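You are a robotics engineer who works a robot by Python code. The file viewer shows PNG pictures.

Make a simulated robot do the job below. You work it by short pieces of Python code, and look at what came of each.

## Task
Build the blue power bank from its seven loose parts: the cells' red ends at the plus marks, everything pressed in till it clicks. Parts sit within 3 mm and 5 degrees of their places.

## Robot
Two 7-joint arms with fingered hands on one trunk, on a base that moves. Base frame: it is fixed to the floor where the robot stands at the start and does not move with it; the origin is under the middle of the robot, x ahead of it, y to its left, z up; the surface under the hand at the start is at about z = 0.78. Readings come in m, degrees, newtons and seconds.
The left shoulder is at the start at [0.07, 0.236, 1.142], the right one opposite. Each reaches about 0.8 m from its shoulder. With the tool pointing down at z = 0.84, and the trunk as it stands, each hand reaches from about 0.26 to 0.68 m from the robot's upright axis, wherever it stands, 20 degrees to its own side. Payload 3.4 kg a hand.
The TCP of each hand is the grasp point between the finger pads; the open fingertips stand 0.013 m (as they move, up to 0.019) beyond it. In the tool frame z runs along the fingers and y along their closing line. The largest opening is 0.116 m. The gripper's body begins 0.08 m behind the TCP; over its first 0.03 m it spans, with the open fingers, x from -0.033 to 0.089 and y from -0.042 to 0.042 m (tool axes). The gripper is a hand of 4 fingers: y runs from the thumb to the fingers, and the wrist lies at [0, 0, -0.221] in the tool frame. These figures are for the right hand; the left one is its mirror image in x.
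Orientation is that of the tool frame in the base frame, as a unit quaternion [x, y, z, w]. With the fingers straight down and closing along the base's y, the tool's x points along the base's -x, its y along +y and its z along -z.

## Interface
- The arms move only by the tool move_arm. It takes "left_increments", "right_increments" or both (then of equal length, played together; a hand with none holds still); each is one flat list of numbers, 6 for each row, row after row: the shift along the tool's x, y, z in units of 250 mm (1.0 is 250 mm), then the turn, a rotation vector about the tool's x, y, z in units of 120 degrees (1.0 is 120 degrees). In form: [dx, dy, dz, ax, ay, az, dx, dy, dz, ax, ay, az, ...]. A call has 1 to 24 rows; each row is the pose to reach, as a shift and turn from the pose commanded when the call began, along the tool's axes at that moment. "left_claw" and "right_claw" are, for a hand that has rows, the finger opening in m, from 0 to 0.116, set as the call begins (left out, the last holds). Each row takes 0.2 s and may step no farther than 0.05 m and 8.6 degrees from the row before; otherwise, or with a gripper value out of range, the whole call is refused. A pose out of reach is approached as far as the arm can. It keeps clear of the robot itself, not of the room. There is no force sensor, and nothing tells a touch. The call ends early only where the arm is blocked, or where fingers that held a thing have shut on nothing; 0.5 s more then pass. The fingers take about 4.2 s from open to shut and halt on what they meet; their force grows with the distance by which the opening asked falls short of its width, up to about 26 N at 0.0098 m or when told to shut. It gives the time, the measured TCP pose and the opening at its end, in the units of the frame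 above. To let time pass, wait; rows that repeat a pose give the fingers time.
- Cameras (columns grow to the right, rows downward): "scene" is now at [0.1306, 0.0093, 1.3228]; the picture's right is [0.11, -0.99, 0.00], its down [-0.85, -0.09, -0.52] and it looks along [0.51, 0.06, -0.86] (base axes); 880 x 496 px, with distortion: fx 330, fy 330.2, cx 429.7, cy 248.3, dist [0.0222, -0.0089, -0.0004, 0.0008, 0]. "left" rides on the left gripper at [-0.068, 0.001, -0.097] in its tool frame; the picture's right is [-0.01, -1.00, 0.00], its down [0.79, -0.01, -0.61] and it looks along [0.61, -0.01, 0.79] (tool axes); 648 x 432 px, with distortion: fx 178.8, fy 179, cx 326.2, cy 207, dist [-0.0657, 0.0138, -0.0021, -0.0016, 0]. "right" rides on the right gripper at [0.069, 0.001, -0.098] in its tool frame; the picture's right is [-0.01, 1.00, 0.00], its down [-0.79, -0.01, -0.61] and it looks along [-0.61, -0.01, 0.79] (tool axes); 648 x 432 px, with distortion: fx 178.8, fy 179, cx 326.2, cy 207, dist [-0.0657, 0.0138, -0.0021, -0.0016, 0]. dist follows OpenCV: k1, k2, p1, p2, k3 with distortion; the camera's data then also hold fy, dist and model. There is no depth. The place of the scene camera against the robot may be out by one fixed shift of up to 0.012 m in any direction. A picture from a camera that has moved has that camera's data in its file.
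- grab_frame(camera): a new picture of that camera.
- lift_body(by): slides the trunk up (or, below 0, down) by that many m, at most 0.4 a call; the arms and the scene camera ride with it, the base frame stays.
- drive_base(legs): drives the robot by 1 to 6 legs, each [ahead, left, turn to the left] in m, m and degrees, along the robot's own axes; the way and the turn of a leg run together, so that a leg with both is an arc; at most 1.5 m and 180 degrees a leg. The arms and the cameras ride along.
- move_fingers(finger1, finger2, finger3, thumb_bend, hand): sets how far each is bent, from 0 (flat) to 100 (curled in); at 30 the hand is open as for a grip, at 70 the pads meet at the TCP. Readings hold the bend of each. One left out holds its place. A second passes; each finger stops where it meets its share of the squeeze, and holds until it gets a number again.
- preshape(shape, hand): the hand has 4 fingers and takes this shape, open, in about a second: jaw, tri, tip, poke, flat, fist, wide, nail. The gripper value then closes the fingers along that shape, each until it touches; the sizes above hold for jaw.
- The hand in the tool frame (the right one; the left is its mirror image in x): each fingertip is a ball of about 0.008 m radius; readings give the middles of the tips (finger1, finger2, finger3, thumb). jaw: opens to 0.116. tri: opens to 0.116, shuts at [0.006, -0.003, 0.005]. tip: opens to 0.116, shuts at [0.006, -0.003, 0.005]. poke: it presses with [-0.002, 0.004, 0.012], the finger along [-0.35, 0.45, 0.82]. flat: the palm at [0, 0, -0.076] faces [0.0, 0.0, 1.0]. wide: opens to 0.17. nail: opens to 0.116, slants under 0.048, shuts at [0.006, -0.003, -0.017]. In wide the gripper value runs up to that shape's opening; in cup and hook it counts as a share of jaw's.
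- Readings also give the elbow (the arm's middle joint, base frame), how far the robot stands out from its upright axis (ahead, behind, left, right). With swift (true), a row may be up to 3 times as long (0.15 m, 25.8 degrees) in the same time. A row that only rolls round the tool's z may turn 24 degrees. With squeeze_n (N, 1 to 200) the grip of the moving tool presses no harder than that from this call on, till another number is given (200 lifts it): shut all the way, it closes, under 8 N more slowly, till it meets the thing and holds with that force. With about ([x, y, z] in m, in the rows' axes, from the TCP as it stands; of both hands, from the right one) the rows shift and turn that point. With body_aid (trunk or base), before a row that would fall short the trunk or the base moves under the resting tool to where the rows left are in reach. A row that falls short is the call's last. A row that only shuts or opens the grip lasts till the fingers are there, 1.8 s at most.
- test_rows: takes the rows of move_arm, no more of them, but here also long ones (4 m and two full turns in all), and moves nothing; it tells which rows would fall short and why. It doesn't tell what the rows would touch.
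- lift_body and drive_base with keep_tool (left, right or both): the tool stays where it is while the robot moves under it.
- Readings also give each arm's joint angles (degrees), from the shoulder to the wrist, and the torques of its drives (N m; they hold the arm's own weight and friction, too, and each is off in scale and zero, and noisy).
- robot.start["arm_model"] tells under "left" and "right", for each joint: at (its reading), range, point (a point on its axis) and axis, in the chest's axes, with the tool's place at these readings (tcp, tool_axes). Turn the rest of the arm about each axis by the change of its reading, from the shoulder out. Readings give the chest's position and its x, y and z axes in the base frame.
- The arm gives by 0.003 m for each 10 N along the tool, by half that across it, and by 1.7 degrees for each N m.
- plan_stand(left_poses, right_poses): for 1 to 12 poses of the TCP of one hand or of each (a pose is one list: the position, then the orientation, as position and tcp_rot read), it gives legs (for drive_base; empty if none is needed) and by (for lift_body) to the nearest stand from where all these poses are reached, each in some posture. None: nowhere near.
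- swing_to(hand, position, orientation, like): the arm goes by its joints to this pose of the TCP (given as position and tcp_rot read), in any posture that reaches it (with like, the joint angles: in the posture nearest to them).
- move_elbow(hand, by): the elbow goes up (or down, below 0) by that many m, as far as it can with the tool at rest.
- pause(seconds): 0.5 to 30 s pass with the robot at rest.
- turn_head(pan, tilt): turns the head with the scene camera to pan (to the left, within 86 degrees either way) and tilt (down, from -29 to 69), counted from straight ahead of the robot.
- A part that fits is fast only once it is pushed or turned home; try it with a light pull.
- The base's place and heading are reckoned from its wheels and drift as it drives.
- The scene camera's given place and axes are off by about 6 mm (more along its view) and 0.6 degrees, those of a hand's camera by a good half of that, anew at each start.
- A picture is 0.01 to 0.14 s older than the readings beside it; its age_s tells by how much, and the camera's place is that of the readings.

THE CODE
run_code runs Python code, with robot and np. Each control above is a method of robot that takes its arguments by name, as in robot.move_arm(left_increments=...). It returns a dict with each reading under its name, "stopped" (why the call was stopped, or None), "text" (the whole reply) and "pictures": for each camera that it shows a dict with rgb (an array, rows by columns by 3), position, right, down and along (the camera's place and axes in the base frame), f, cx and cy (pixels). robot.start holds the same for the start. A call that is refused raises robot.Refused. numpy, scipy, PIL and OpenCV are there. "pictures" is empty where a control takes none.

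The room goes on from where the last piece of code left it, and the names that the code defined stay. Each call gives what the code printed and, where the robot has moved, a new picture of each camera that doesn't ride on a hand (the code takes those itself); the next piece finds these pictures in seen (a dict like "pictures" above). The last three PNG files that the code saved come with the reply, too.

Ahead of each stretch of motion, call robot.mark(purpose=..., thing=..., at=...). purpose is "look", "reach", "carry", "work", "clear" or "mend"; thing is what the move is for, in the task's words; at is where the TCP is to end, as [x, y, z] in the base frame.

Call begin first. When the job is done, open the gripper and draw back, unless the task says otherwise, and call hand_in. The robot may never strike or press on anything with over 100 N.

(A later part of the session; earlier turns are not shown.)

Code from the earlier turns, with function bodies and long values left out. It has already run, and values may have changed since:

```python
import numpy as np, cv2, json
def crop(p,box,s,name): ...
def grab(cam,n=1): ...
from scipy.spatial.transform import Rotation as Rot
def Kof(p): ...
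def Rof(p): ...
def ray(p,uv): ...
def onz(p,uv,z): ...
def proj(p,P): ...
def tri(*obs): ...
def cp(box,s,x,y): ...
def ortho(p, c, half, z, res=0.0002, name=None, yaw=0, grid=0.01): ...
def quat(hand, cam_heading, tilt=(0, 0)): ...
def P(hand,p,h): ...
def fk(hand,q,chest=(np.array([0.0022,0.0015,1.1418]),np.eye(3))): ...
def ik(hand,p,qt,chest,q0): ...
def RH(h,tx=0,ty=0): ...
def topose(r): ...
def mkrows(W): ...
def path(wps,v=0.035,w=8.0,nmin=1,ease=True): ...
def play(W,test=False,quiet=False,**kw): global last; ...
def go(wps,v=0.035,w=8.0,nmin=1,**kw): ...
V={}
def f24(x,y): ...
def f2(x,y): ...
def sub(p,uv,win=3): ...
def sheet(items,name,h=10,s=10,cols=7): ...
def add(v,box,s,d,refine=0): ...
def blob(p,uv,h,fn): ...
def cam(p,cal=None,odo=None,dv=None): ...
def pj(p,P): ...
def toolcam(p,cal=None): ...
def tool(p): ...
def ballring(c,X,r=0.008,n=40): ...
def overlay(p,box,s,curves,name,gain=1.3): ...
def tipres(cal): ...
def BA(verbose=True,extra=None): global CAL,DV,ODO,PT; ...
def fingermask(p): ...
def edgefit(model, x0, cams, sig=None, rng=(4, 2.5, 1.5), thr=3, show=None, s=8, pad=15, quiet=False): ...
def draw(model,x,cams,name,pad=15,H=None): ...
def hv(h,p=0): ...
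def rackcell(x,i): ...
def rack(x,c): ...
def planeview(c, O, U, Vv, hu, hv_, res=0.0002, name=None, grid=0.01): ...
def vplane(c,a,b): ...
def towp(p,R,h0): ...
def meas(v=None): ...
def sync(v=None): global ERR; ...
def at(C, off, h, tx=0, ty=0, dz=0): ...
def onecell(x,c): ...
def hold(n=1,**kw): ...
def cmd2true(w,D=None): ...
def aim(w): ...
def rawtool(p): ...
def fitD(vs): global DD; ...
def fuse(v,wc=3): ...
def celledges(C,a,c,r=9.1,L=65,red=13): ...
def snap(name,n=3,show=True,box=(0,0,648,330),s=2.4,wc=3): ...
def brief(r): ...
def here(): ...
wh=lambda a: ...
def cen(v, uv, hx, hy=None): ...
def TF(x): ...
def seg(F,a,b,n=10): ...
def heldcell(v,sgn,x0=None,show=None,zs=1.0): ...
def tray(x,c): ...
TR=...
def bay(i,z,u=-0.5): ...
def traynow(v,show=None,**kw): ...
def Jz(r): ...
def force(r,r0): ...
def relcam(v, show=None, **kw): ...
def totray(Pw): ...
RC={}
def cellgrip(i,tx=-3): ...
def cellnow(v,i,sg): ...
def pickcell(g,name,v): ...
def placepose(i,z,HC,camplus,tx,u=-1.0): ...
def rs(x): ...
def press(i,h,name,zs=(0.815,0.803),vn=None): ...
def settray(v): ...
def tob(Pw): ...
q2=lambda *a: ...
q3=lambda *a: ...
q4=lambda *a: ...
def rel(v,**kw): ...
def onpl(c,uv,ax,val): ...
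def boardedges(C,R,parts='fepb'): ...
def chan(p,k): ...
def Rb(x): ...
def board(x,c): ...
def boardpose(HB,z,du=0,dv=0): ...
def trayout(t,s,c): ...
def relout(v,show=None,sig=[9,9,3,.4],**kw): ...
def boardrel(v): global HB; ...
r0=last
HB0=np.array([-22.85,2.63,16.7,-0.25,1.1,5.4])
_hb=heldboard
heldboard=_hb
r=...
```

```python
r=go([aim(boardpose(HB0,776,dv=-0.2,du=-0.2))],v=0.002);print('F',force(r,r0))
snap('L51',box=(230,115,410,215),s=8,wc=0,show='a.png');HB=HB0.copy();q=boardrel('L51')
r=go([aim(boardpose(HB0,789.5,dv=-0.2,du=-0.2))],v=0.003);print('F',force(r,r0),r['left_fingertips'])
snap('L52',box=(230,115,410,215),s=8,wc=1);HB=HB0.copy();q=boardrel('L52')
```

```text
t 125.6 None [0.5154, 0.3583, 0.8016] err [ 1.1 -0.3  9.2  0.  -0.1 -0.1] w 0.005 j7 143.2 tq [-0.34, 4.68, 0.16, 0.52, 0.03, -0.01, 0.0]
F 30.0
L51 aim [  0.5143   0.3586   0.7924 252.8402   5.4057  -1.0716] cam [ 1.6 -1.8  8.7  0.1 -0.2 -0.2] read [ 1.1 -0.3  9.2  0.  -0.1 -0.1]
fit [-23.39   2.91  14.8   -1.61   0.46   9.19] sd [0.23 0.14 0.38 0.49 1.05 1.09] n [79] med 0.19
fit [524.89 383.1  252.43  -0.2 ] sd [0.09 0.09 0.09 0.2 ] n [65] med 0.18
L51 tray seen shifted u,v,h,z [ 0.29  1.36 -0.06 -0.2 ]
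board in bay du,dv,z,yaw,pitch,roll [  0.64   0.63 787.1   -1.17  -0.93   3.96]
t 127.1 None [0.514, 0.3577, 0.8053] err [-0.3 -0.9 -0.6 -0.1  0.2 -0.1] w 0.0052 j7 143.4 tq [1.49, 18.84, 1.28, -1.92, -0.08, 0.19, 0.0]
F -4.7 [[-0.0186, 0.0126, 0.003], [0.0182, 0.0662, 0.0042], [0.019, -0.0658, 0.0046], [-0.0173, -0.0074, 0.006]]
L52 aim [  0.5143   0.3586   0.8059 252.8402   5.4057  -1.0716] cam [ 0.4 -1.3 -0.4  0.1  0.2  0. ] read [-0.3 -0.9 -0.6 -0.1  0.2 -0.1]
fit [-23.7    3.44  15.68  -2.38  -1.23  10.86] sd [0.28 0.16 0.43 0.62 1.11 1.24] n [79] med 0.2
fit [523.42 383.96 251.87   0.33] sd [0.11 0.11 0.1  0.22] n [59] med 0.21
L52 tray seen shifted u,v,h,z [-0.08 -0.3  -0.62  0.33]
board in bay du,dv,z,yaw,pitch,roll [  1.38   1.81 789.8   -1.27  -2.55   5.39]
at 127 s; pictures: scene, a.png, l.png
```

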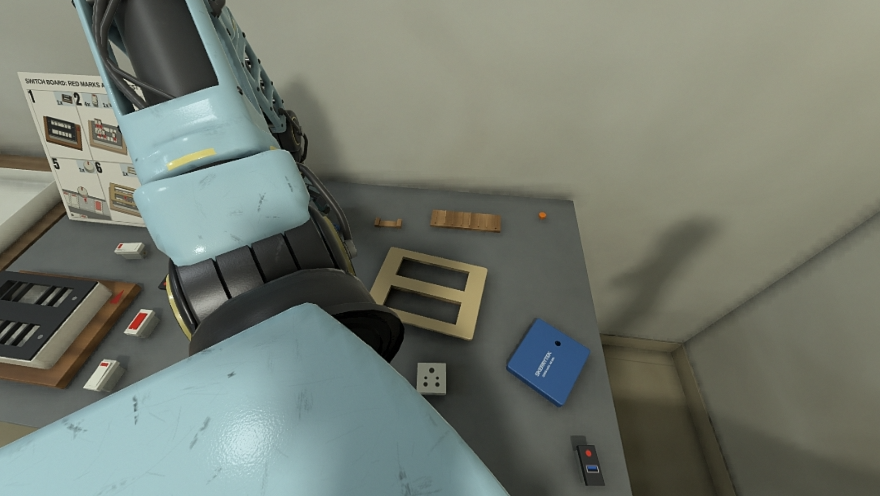

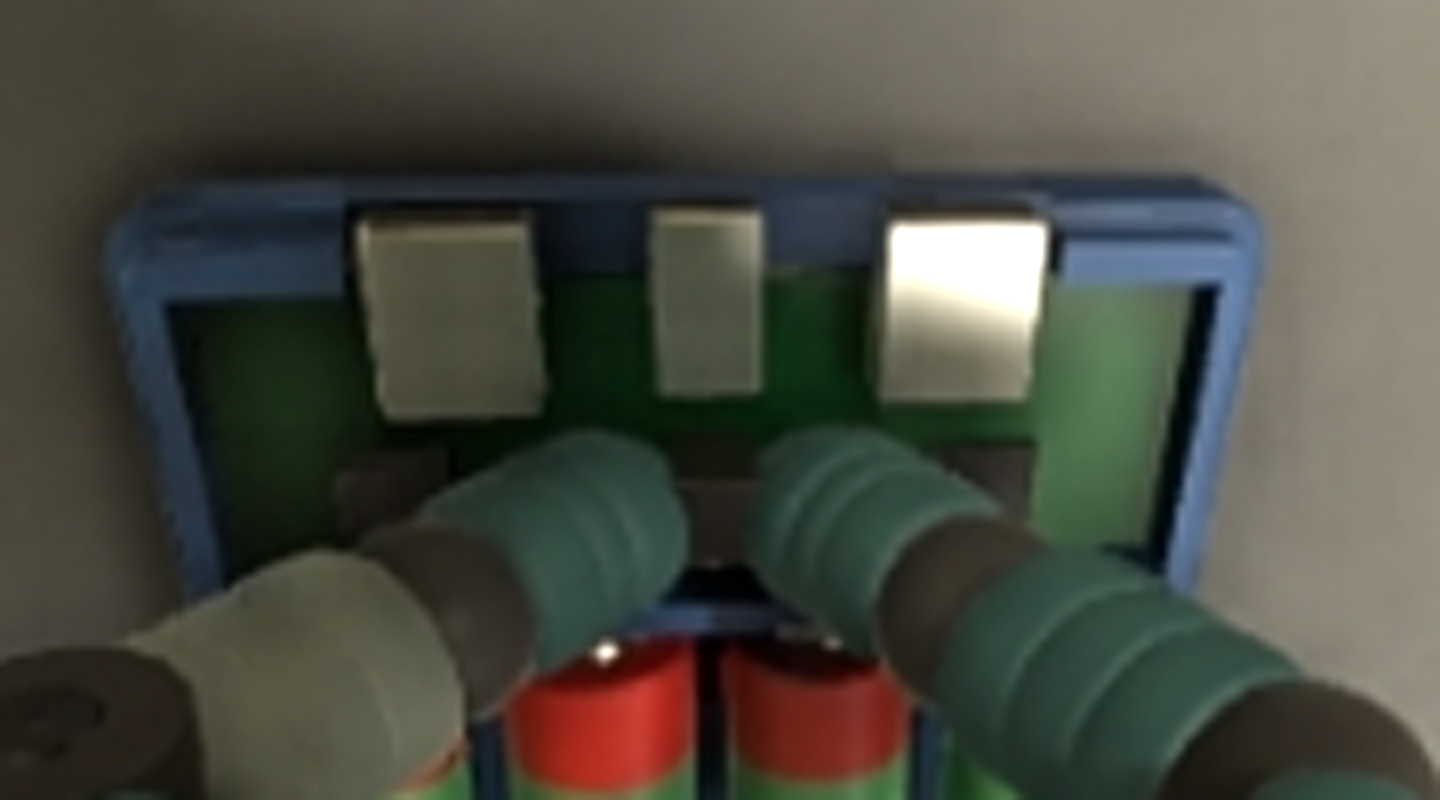

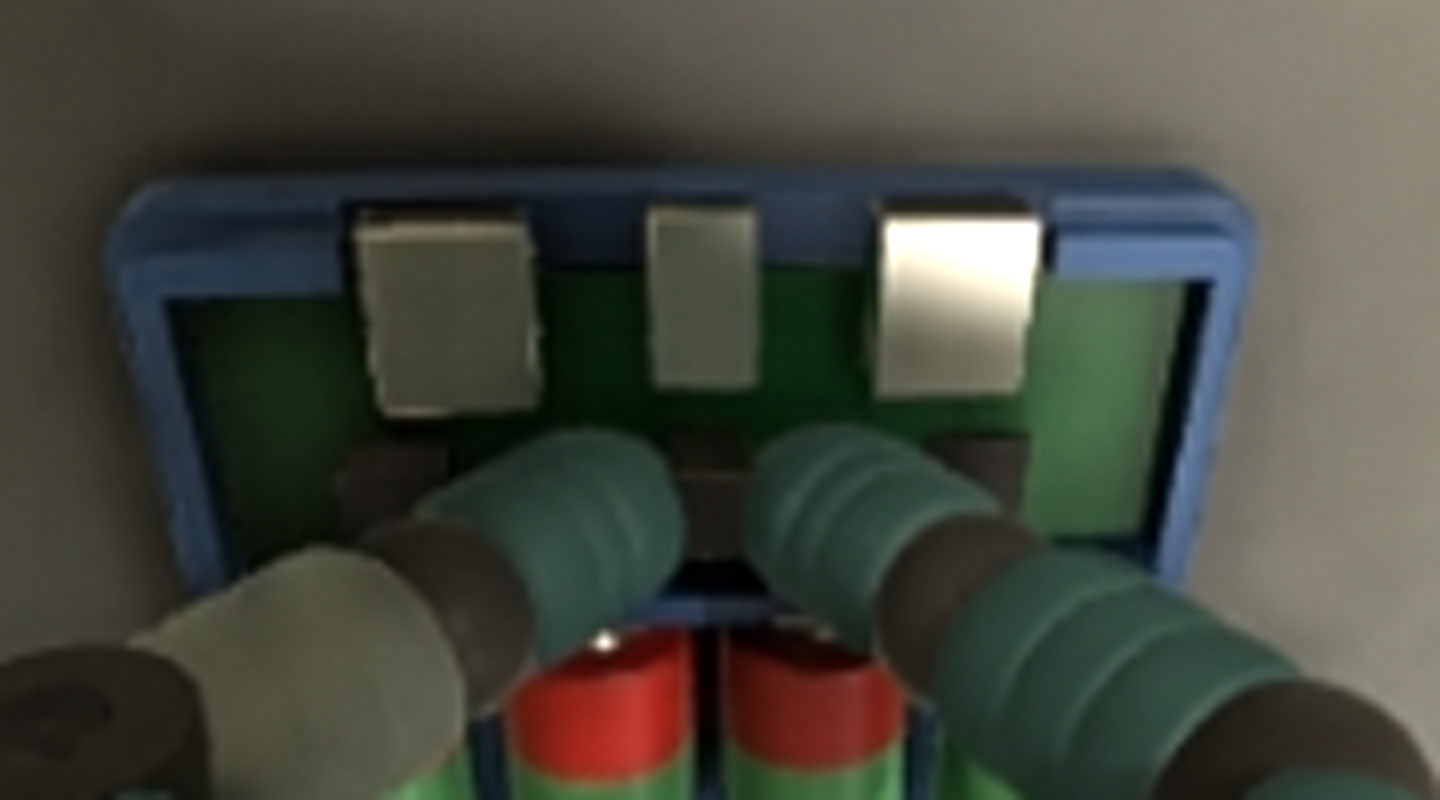

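```python
robot.mark(purpose='clear',thing='board',at=[0.512,0.345,0.85])
go([aim(boardpose(HB0,786.8,dv=-0.2,du=-0.2))],v=0.002)
last=r=robot.move_fingers(finger1=65,thumb_bend=66,hand='left');print(r['left_fingertips'])
w=here()
go([aim(w+[0,0,0.016,0,0,0]),aim((0.512,0.345,0.85,248))],v=0.015)
snap('L53',box=(200,100,440,260),s=6)
def lid(x,c):
    F,D=TF(x);z,hl,hw=x[3:6];E=[]
    for k in(-1,1):
        E.append((seg(F,(k*hl,-hw+6,z),(k*hl,hw-6,z),16),D((-k,0,0)),'B',0));E.append((seg(F,(-hl+6,k*hw,z),(hl-6,k*hw,z),16),D((0,-k,0)),'B',0))
    t=np.linspace(0,2*np.pi,16);N=np.c_[np.cos(t),np.sin(t),0*t]
    E.append((F(N*x[7]+[x[6],0,z]),D(N),'B',1))
    return E
print(PT['hole']);c=cam('L1');cn=np.array([onz(c,f2(*uv),PT['hole'][2]) for uv in ((719,222),(816,193),(821,297),(742,323))]);print(cn)
d=cn[0]+cn[1]-cn[2]-cn[3]
LD=edgefit(lid,[*cn.mean(0)[:2]*1000,np.degrees(np.arctan2(d[1],d[0])),PT['hole'][2]*1000,54,47.5,31,4.8],[cam('L1'),cam('L2'),cam('L10'),cam('L0')],show='a.png',rng=(2.5,1.5,1.2))
play(path([aim((0.47,0.15,0.88,215)),aim((LD[0]/1000,LD[1]/1000,0.84,180+LD[2])),aim((LD[0]/1000,LD[1]/1000,0.795,180+LD[2]))],v=0.04),test=True)
```

```text
t 127.8 None [0.5145, 0.3597, 0.8023] err [ 0.2  1.1 -0.9 -0.1  0.2 -0.1] w 0.0055 j7 143.3 tq [1.51, 17.48, 0.8, -2.24, -0.11, 0.0, -0.05]
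[[-0.0196, 0.015, 0.0057], [0.0182, 0.0662, 0.0042], [0.019, -0.0658, 0.0046], [-0.0186, -0.014, 0.0046]]
t 130.8 None [0.5131, 0.3445, 0.8495] err [ 1.1 -0.5 -0.5 -0.2 -0.1 -0.1] w 0.0143 j7 137.1 tq [1.41, 16.66, 0.89, -1.85, 0.01, -0.01, -0.07]
L53 aim [  0.512   0.345   0.85  248.      0.     -0.   ] cam [ 1.5 -0.8  0.7 -0.1 -0.2 -0.1] read [ 1.1 -0.5 -0.5 -0.2 -0.1 -0.1]
[ 0.3898 -0.1665  0.7974]
[[ 0.4343 -0.1351  0.7974]
 [ 0.3919 -0.2205  0.7974]
 [ 0.2954 -0.1749  0.7974]
 [ 0.3306 -0.0906  0.7974]]
fit [ 360.87 -154.1   -23.92  796.88   54.2    48.3    31.54    4.25] sd [0.13 0.24 0.18 0.16 0.09 0.21 0.21 0.15] n [72, 75, 75, 80] med 0.2
left hand would fall short: row 8, 9, 10, 11, 12, 13, 14, 15, 16 (row 8: joint 2, 4, 7 at its end (1 is at the shoulder); short by 0.031 m and 5.0 degrees; another posture of the arm reaches the last pose; with body_aid the robot looks for a place from which the rows are in reach)
left fingertips at the last pose, as now bent (base frame): [[0.337, -0.16, 0.79], [0.351, -0.222, 0.791], [0.405, -0.102, 0.79], [0.35, -0.134, 0.79]]
at 131 s; pictures: scene, l.png, a.png
```

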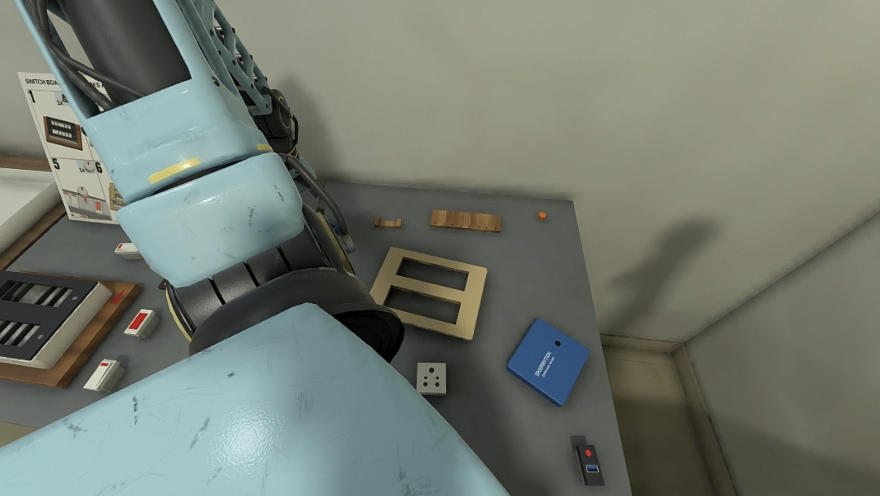

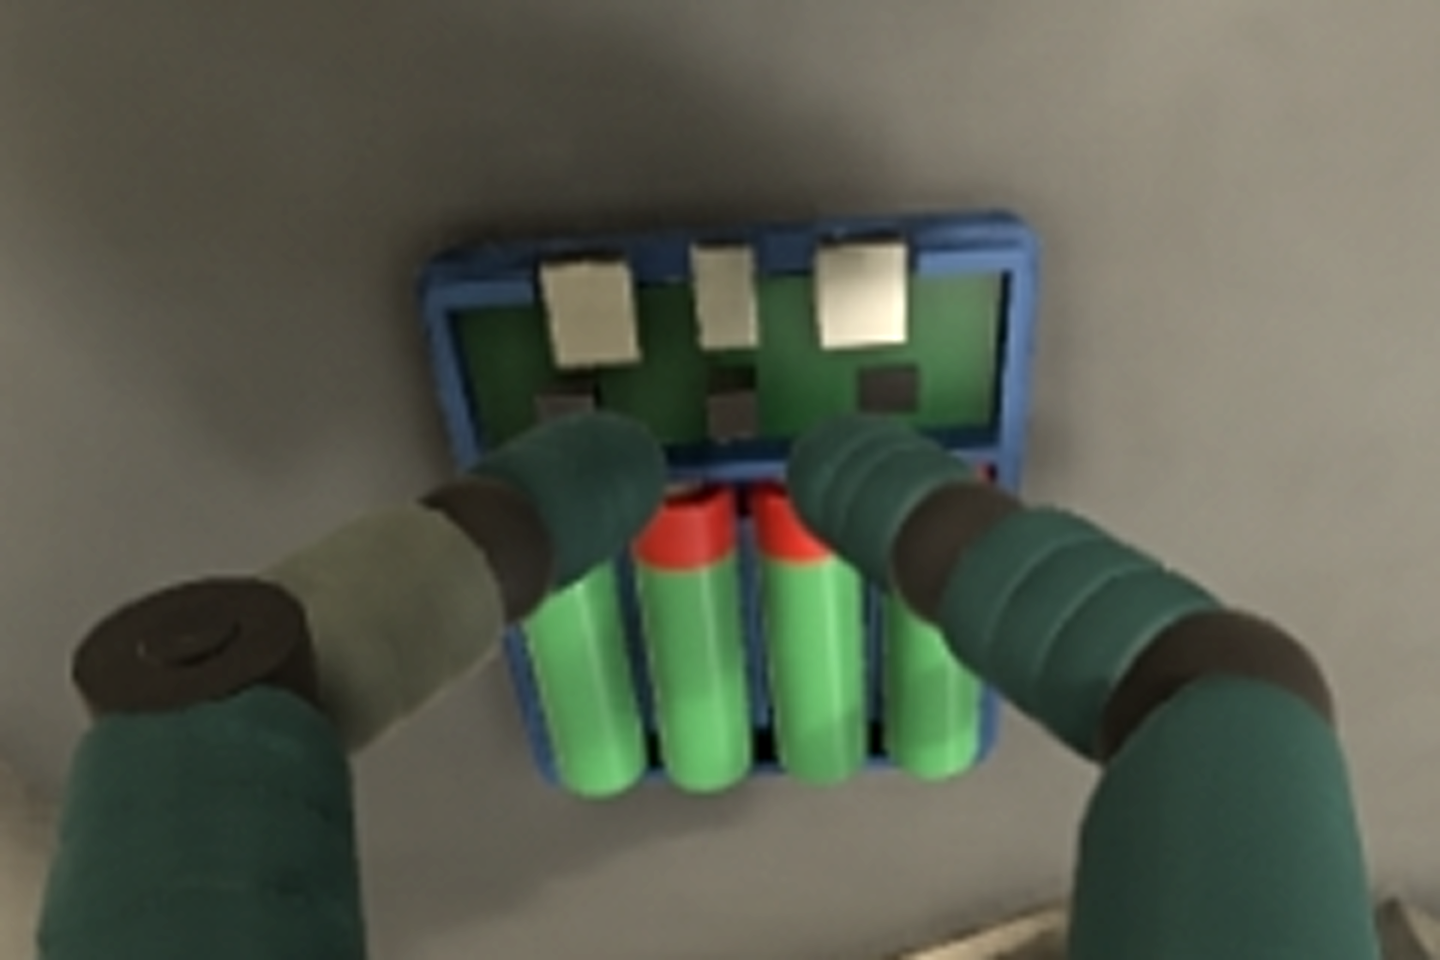

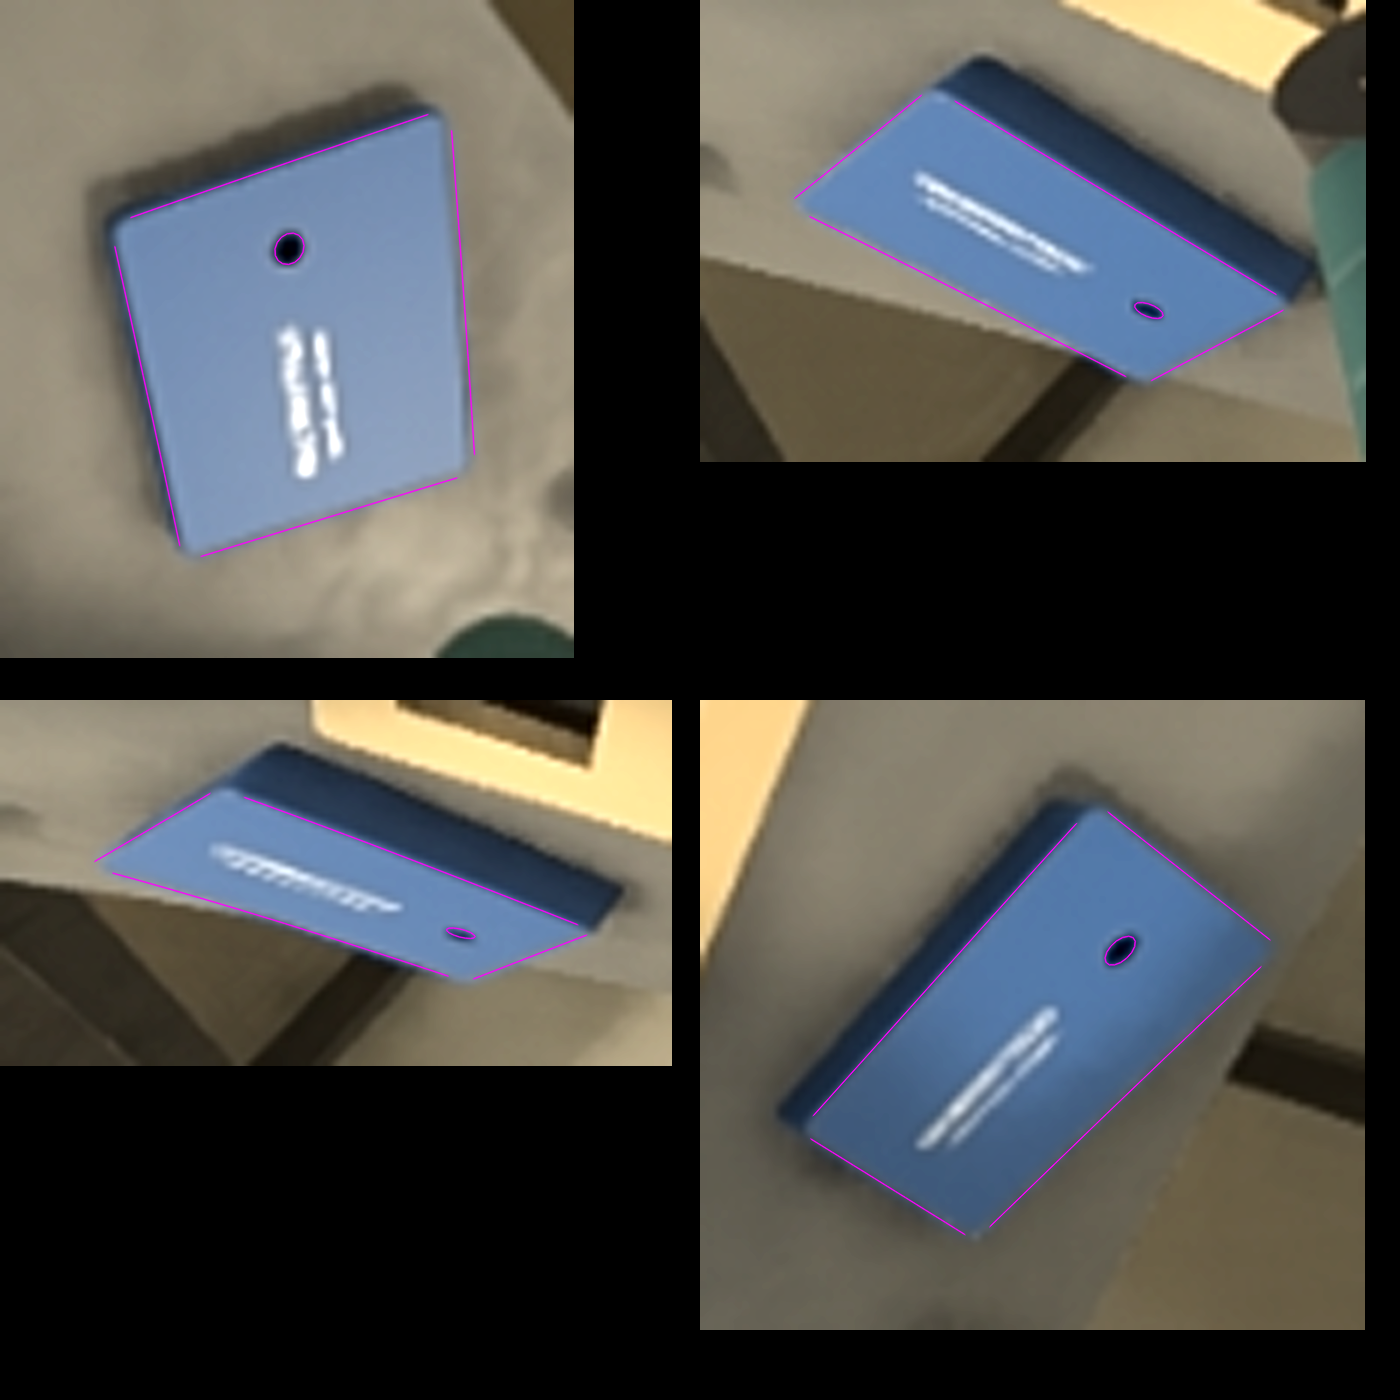

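```python
RC['L53']=relcam('L53',bays=[],parts='wd');TR[:3]=RC['L53']['shift'][:3];c=relcam('L53',bays=[],parts='wd')
x=edgefit(board,[*TF(TR)[0]((50.2,0,786.5))*1000,TR[2],0,0],[dict(c,bparts='p')],sig=[5,5,5,5,.1,.1],thr=6);print(totray(x[:3]/1000),x[3]-TR[2])
lx,ly=LD[:2]/1000
for n,w in {'156':[(0.53,0.12,0.87,185),(0.45,-0.08,0.86,158),(lx,ly,0.83,156),(lx,ly,0.795,156)],
            '-24':[(0.53,0.12,0.87,140),(0.45,-0.08,0.86,30),(lx,ly,0.83,-24),(lx,ly,0.795,-24)]}.items():
    W=path([aim(x) for x in w],v=0.04,w=8);print(n,len(W))
    try: print(robot.test_rows(left_increments=mkrows(W[:24] if n=='156' else W[1::2]))['text'])
    except Exception as e: print(e)
print(last['left_joint angles'])
```

```text
L53 tray seen shifted u,v,h,z [-1.09  1.03 -0.05  0.73]
L53 tray seen shifted u,v,h,z [ 0.19  0.54 -0.58  0.88]
fit [509.63 336.58 786.47 253.34   0.01   0.  ] sd [0.11 0.19 0.51 0.23 0.1  0.1 ] n [79] med 0.11
[ 50.3385  -0.1854 786.4664] 0.9050743618105912
156 19
every row is in reach
left fingertips at the last pose, as now bent (base frame): [[0.337, -0.16, 0.79], [0.351, -0.222, 0.791], [0.405, -0.102, 0.79], [0.35, -0.134, 0.79]]
-24 37
left hand would fall short: row 12 (row 12: joint 2, 7 at its end (1 is at the shoulder); short by 0.023 m and 227.0 degrees; another posture of the arm reaches the last pose; with body_aid the robot looks for a place from which the rows are in reach)
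left fingertips at the last pose, as now bent (base frame): [[0.384, -0.148, 0.804], [0.37, -0.086, 0.805], [0.316, -0.207, 0.804], [0.371, -0.174, 0.804]]
[4.0, 137.5, -80.7, 110.6, -20.9, 29.3, 137.1]
at 131 s; pictures: scene
```

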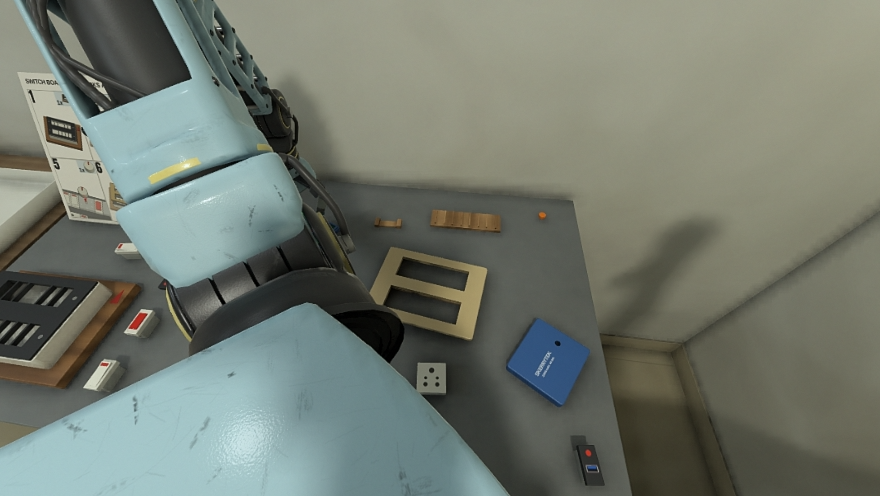

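```python
robot.mark(purpose='reach',thing='lid',at=[lx,ly,0.796])
r=go([aim(x) for x in [(0.53,0.12,0.87,185),(0.45,-0.08,0.86,158),(lx,ly,0.828,156)]],v=0.036,left_claw=0.116);print(r['left_joint angles'],r['left_fingertips'])
snap('L54',box=(190,80,460,270),s=5)
LD2=edgefit(lid,LD,[cam('L54'),cam('L1'),cam('L2'),cam('L10')],rng=(4,2.5,1.5,1.2))
LD3=edgefit(lid,LD2,[cam('L54')],sig=[9,9,5,.05,2,2,2,1],show='a.png',rng=(4,2.5,1.5,1.2))
```

```text
t 136.7 None [0.3599, -0.1544, 0.8301] err [-1.  -0.3  2.1 -0.   0.   0.1] w 0.1159 j7 172.8 tq [11.68, 2.61, 5.12, 2.14, -0.02, -0.04, -0.08]
[32.8, 37.4, -48.3, 124.1, -127.4, 110.9, 172.8] [[-0.019, 0.0661, 0.0038], [0.0193, 0.0658, 0.0056], [0.019, -0.0658, 0.0046], [-0.0184, -0.0661, 0.0043]]
L54 aim [  0.3609  -0.1541   0.828  156.       0.       0.    ] cam [-1.2  0.6  0.5  0.1  0.1  0.1] read [-1.  -0.3  2.1 -0.   0.   0.1]
fit [ 360.3  -154.59  -24.05  796.13   53.99   47.88   31.26    4.44] sd [0.09 0.09 0.12 0.12 0.1  0.1  0.18 0.11] n [71, 67, 76, 68] med 0.27
fit [ 359.75 -154.76  -23.33  796.13   54.12   47.66   31.57    4.47] sd [0.15 0.1  0.12 0.05 0.15 0.1  0.23 0.12] n [79] med 0.2
at 137 s; pictures: scene, l.png, a.png
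```

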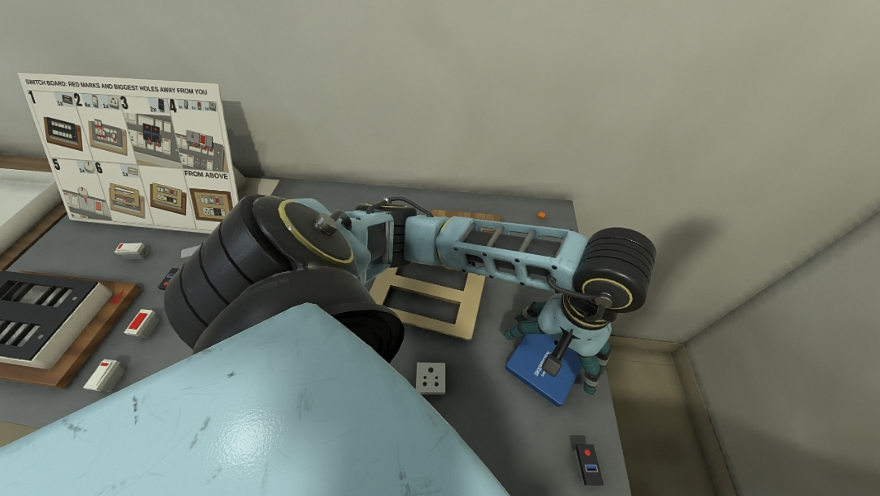

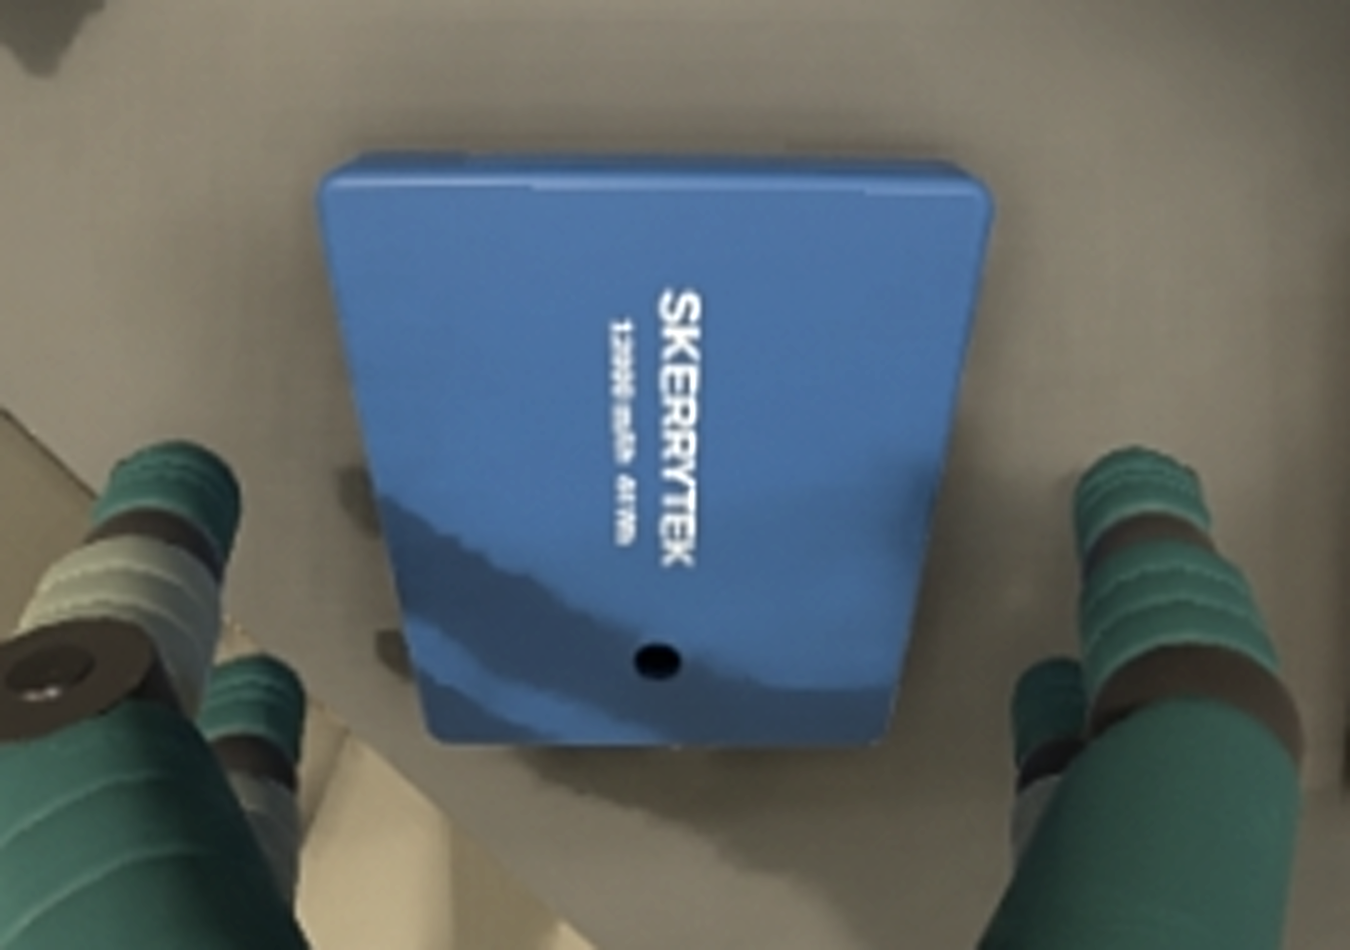

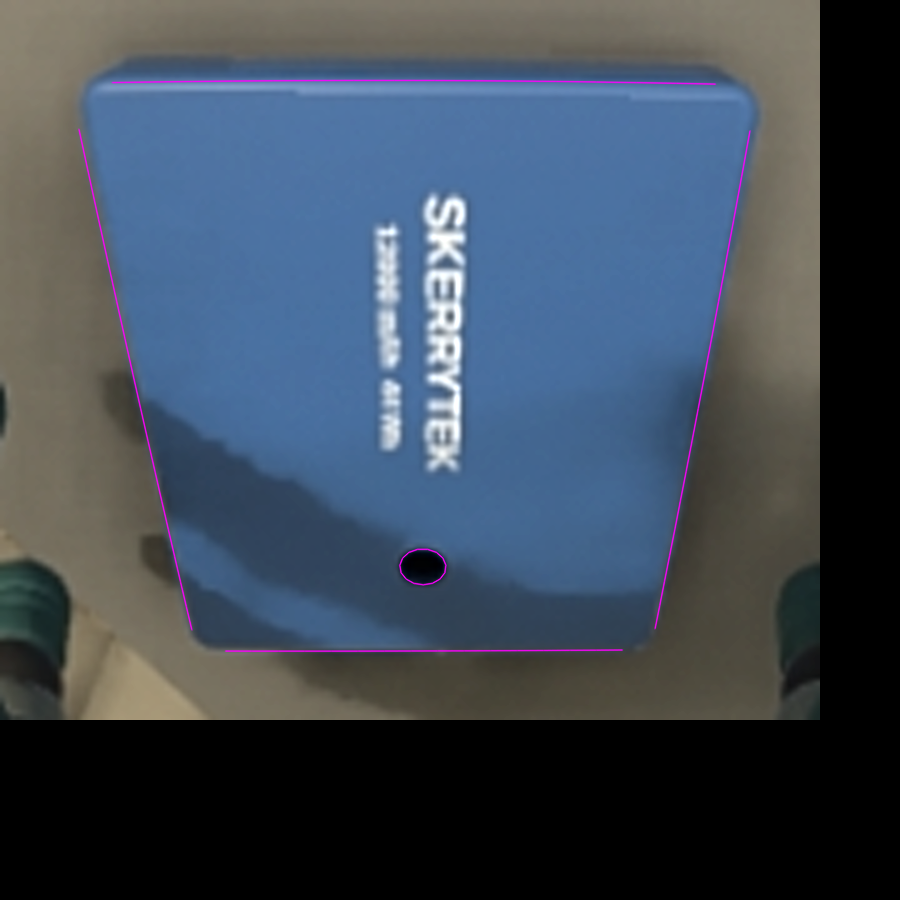

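```python
g=np.array([0.3603,-0.1548,0.7945,156.2,0,0]);r0=last
r=go([aim(g)],v=0.011,left_claw=0.108);print('F',force(r,r0))
r=hold(1,left_claw=0.08,squeeze_n=14);print(r['left_fingertips'])
snap('L55',box=(170,80,480,290),s=4.5,show='a.png')
assert 0.09<r['left_width']<0.101
robot.mark(purpose='carry',thing='lid',at=list(TF(TR)[0]((14.8,0,804))))
r=go([aim(g+[0,0,0.015,0,0,0]),aim(g+[0.005,0.003,0.035,-1,0,0])],v=0.011);print(r['left_fingertips'])
snap('L56',box=(170,80,480,290),s=4.5)
```

```text
t 138.2 None [0.3591, -0.1544, 0.7936] err [-1.2  0.4 -0.9 -0.2  0.   0.1] w 0.1083 j7 171.0 tq [11.08, 1.88, 4.85, 2.23, -0.06, -0.04, -0.02]
F 0.9
t 139.2 None [0.3592, -0.1546, 0.7936] err [-1.1  0.2 -0.9 -0.2  0.   0.2] w 0.0952 j7 171.0 tq [11.67, 2.7, 4.81, 2.19, 0.01, 0.0, -0.05]
[[-0.0192, 0.0542, 0.0051], [0.0187, 0.0545, 0.0045], [0.0184, -0.0543, 0.0062], [-0.0176, -0.0543, 0.0045]]
L55 aim [  0.3603  -0.1548   0.7945 156.2      0.       0.    ] cam [-1.   1.4 -1.2 -0.2 -0.   0.1] read [-1.1  0.2 -0.9 -0.2  0.   0.2]
t 140.8 None [0.3638, -0.1529, 0.8291] err [-1.5 -1.1 -0.4 -0.  -0.1  0. ] w 0.0947 j7 171.2 tq [12.93, 2.9, 5.2, 2.28, 0.13, 0.1, 0.02]
[[-0.0192, 0.0542, 0.0051], [0.0187, 0.0545, 0.0045], [0.0184, -0.0543, 0.0062], [-0.0183, -0.053, 0.0041]]
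L56 aim [  0.3653  -0.1518   0.8295 155.2      0.       0.    ] cam [ 1.1  1.2  0.2 -0.  -0.2  0.1] read [-1.5 -1.1 -0.4 -0.  -0.1  0. ]
at 141 s; pictures: scene, a.png, l.png
```

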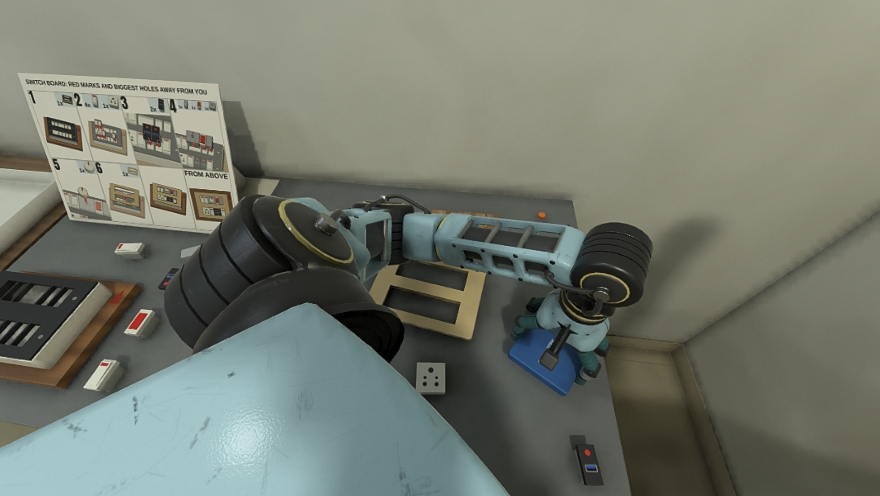

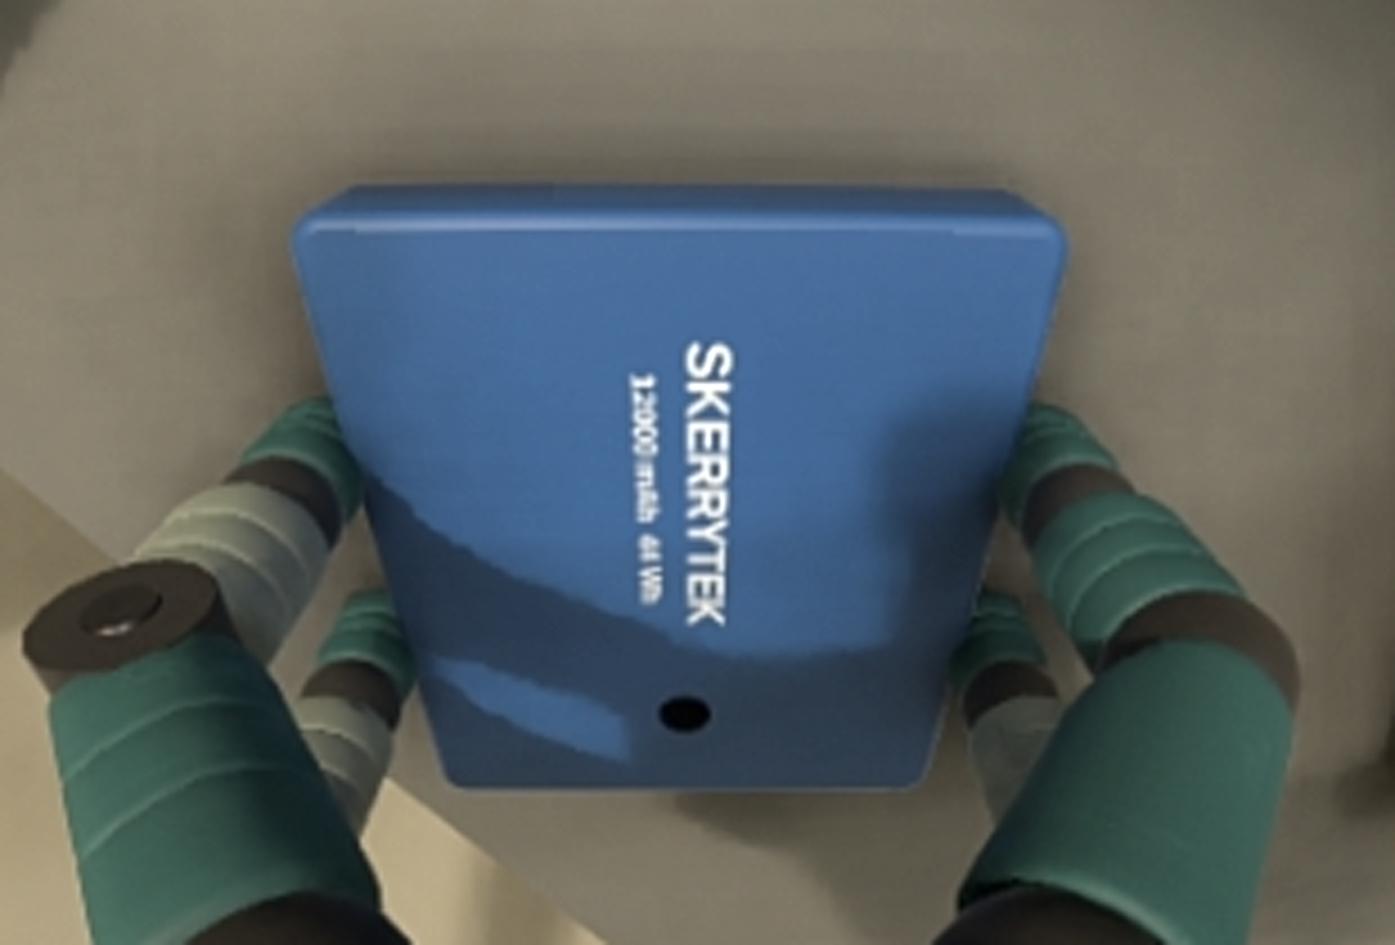

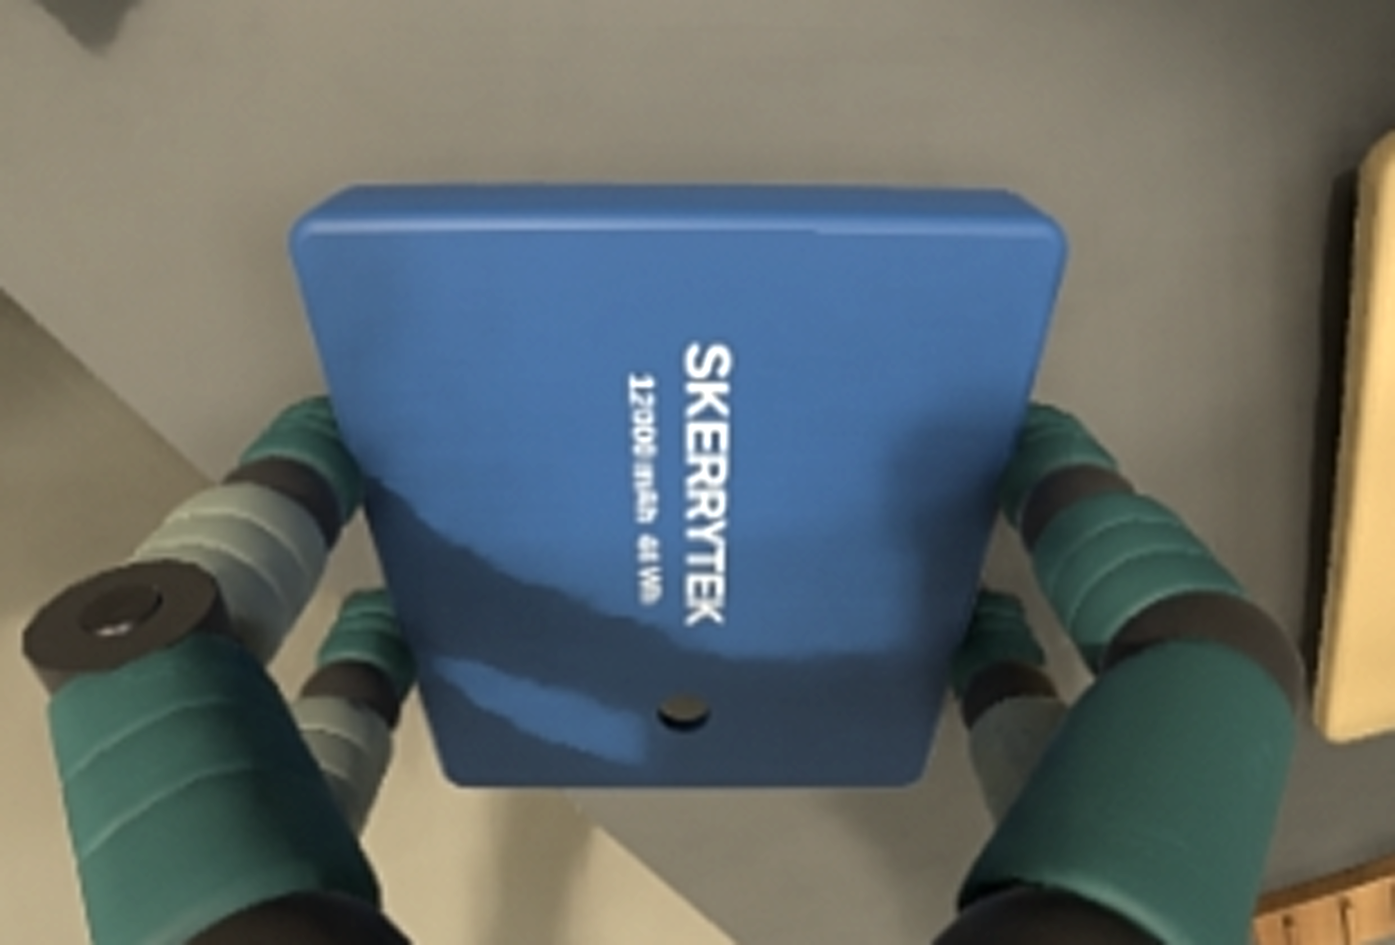

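```python
def lidedges(C,R,c,s,parts='sfbh'):
    hl,hw,H,uh=s[:4];rf=2.0
    F=lambda q:C+R.apply(np.array(q,float))/1000;D=lambda d:R.apply(np.array(d,float));E=[];o=R.inv().apply(c['position']-C)*1000
    def sil(ax,k,half):
        d=np.array([k*(half-rf)-o[ax],-rf-o[2]]);n=np.array([-d[1],d[0]])/np.linalg.norm(d);n*=np.sign(n[0]*k);return k*(half-rf)+rf*n[0],-rf+rf*n[1]
    for k in(-1,1):
        y,z=sil(1,k,hw) if k*o[1]<hw else (k*hw,-H)
        for a,b in c.get('spans',((-hl+6,-hl+20),(hl-18,hl-6))): E.append((seg(F,(a,y,z),(b,y,z),10),D((0,-k,0)),'R',-1))
        x,z=sil(0,k,hl) if k*o[0]<hl else (k*hl,-H)
        if z>-H or 'b' in parts: E.append((seg(F,(x,-40,z),(x,40,z),20),D((-k,0,0)),'b' if z==-H else 'R',1 if z==-H else -1))
    t=np.linspace(0,2*np.pi,20);N=np.c_[np.cos(t),np.sin(t),0*t]
    if 'h' in parts:E.append((F(N*4.5+[uh,0,0]),D(N),'B',1))
    return E
def lidw(x,c): return lidedges(np.array(x[:3])/1000,Rot.from_euler('z',x[3],degrees=True),c,x[4:8] if len(x)>4 else LS,c.get('lparts','sfbh'))
xl=edgefit(lidw,[359.8,-154.7,796,-23.6,54.9,48.6,17.5,31.3],[cam('L54'),cam('L55')],sig=[5,5,5,3,.15,.15,3,.4],show='a.png');LS=xl[4:]
RX=Rot.from_euler('x',180,degrees=True)
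def heldlid(v,show=None,x0=[0,0,-2,0,0,0],parts='sfbh'):
    return edgefit(lambda x,c:lidedges(np.array(x[:3])/1000,RX*Rb(x),c,LS,parts),x0,[toolcam(V[v])],sig=[5,5,5,3,1,1],show=show)
heldlid('L55');HL=heldlid('L56','l.png')
def lidpose(HL,z,du=0,dv=0):
    Rw=Rot.from_euler('z',TR[2],degrees=True)*(RX*Rb(HL)).inv()
    return towp(TF(TR)[0]((14.82+du,dv,z))-Rw.apply(HL[:3]/1000),Rw,TR[2]-180)
e=lidpose(HL,826);print(e)
WL=path([aim((0.45,-0.075,0.858,143)),aim((0.53,0.12,0.862,112)),aim(e+[0.006,-0.045,0.016,6,0,0]),aim(e)],v=0.032);print(len(WL));play(WL,test=True)
```

```text
fit [ 360.76 -154.76  794.47  -23.85   54.81   48.68   16.91   31.91] sd [0.26 0.13 0.26 0.07 0.13 0.11 1.5  0.2 ] n [99, 100] med 0.23
fit [ 0.96 -0.41 -0.36  0.17  0.08 -0.51] sd [0.07 0.11 0.1  0.11 0.12 0.31] n [100] med 0.19
fit [ 0.93 -0.16 -0.66  0.25  0.44 -0.22] sd [0.07 0.11 0.09 0.08 0.11 0.26] n [100] med 0.11
[ 0.5207  0.3713  0.8253 72.191   0.2225  0.4393]
20
every row is in reach
left fingertips at the last pose, as now bent (base frame): [[0.475, 0.405, 0.82], [0.464, 0.369, 0.82], [0.566, 0.336, 0.82], [0.577, 0.372, 0.82]]
at 141 s; pictures: scene, a.png, l.png
```

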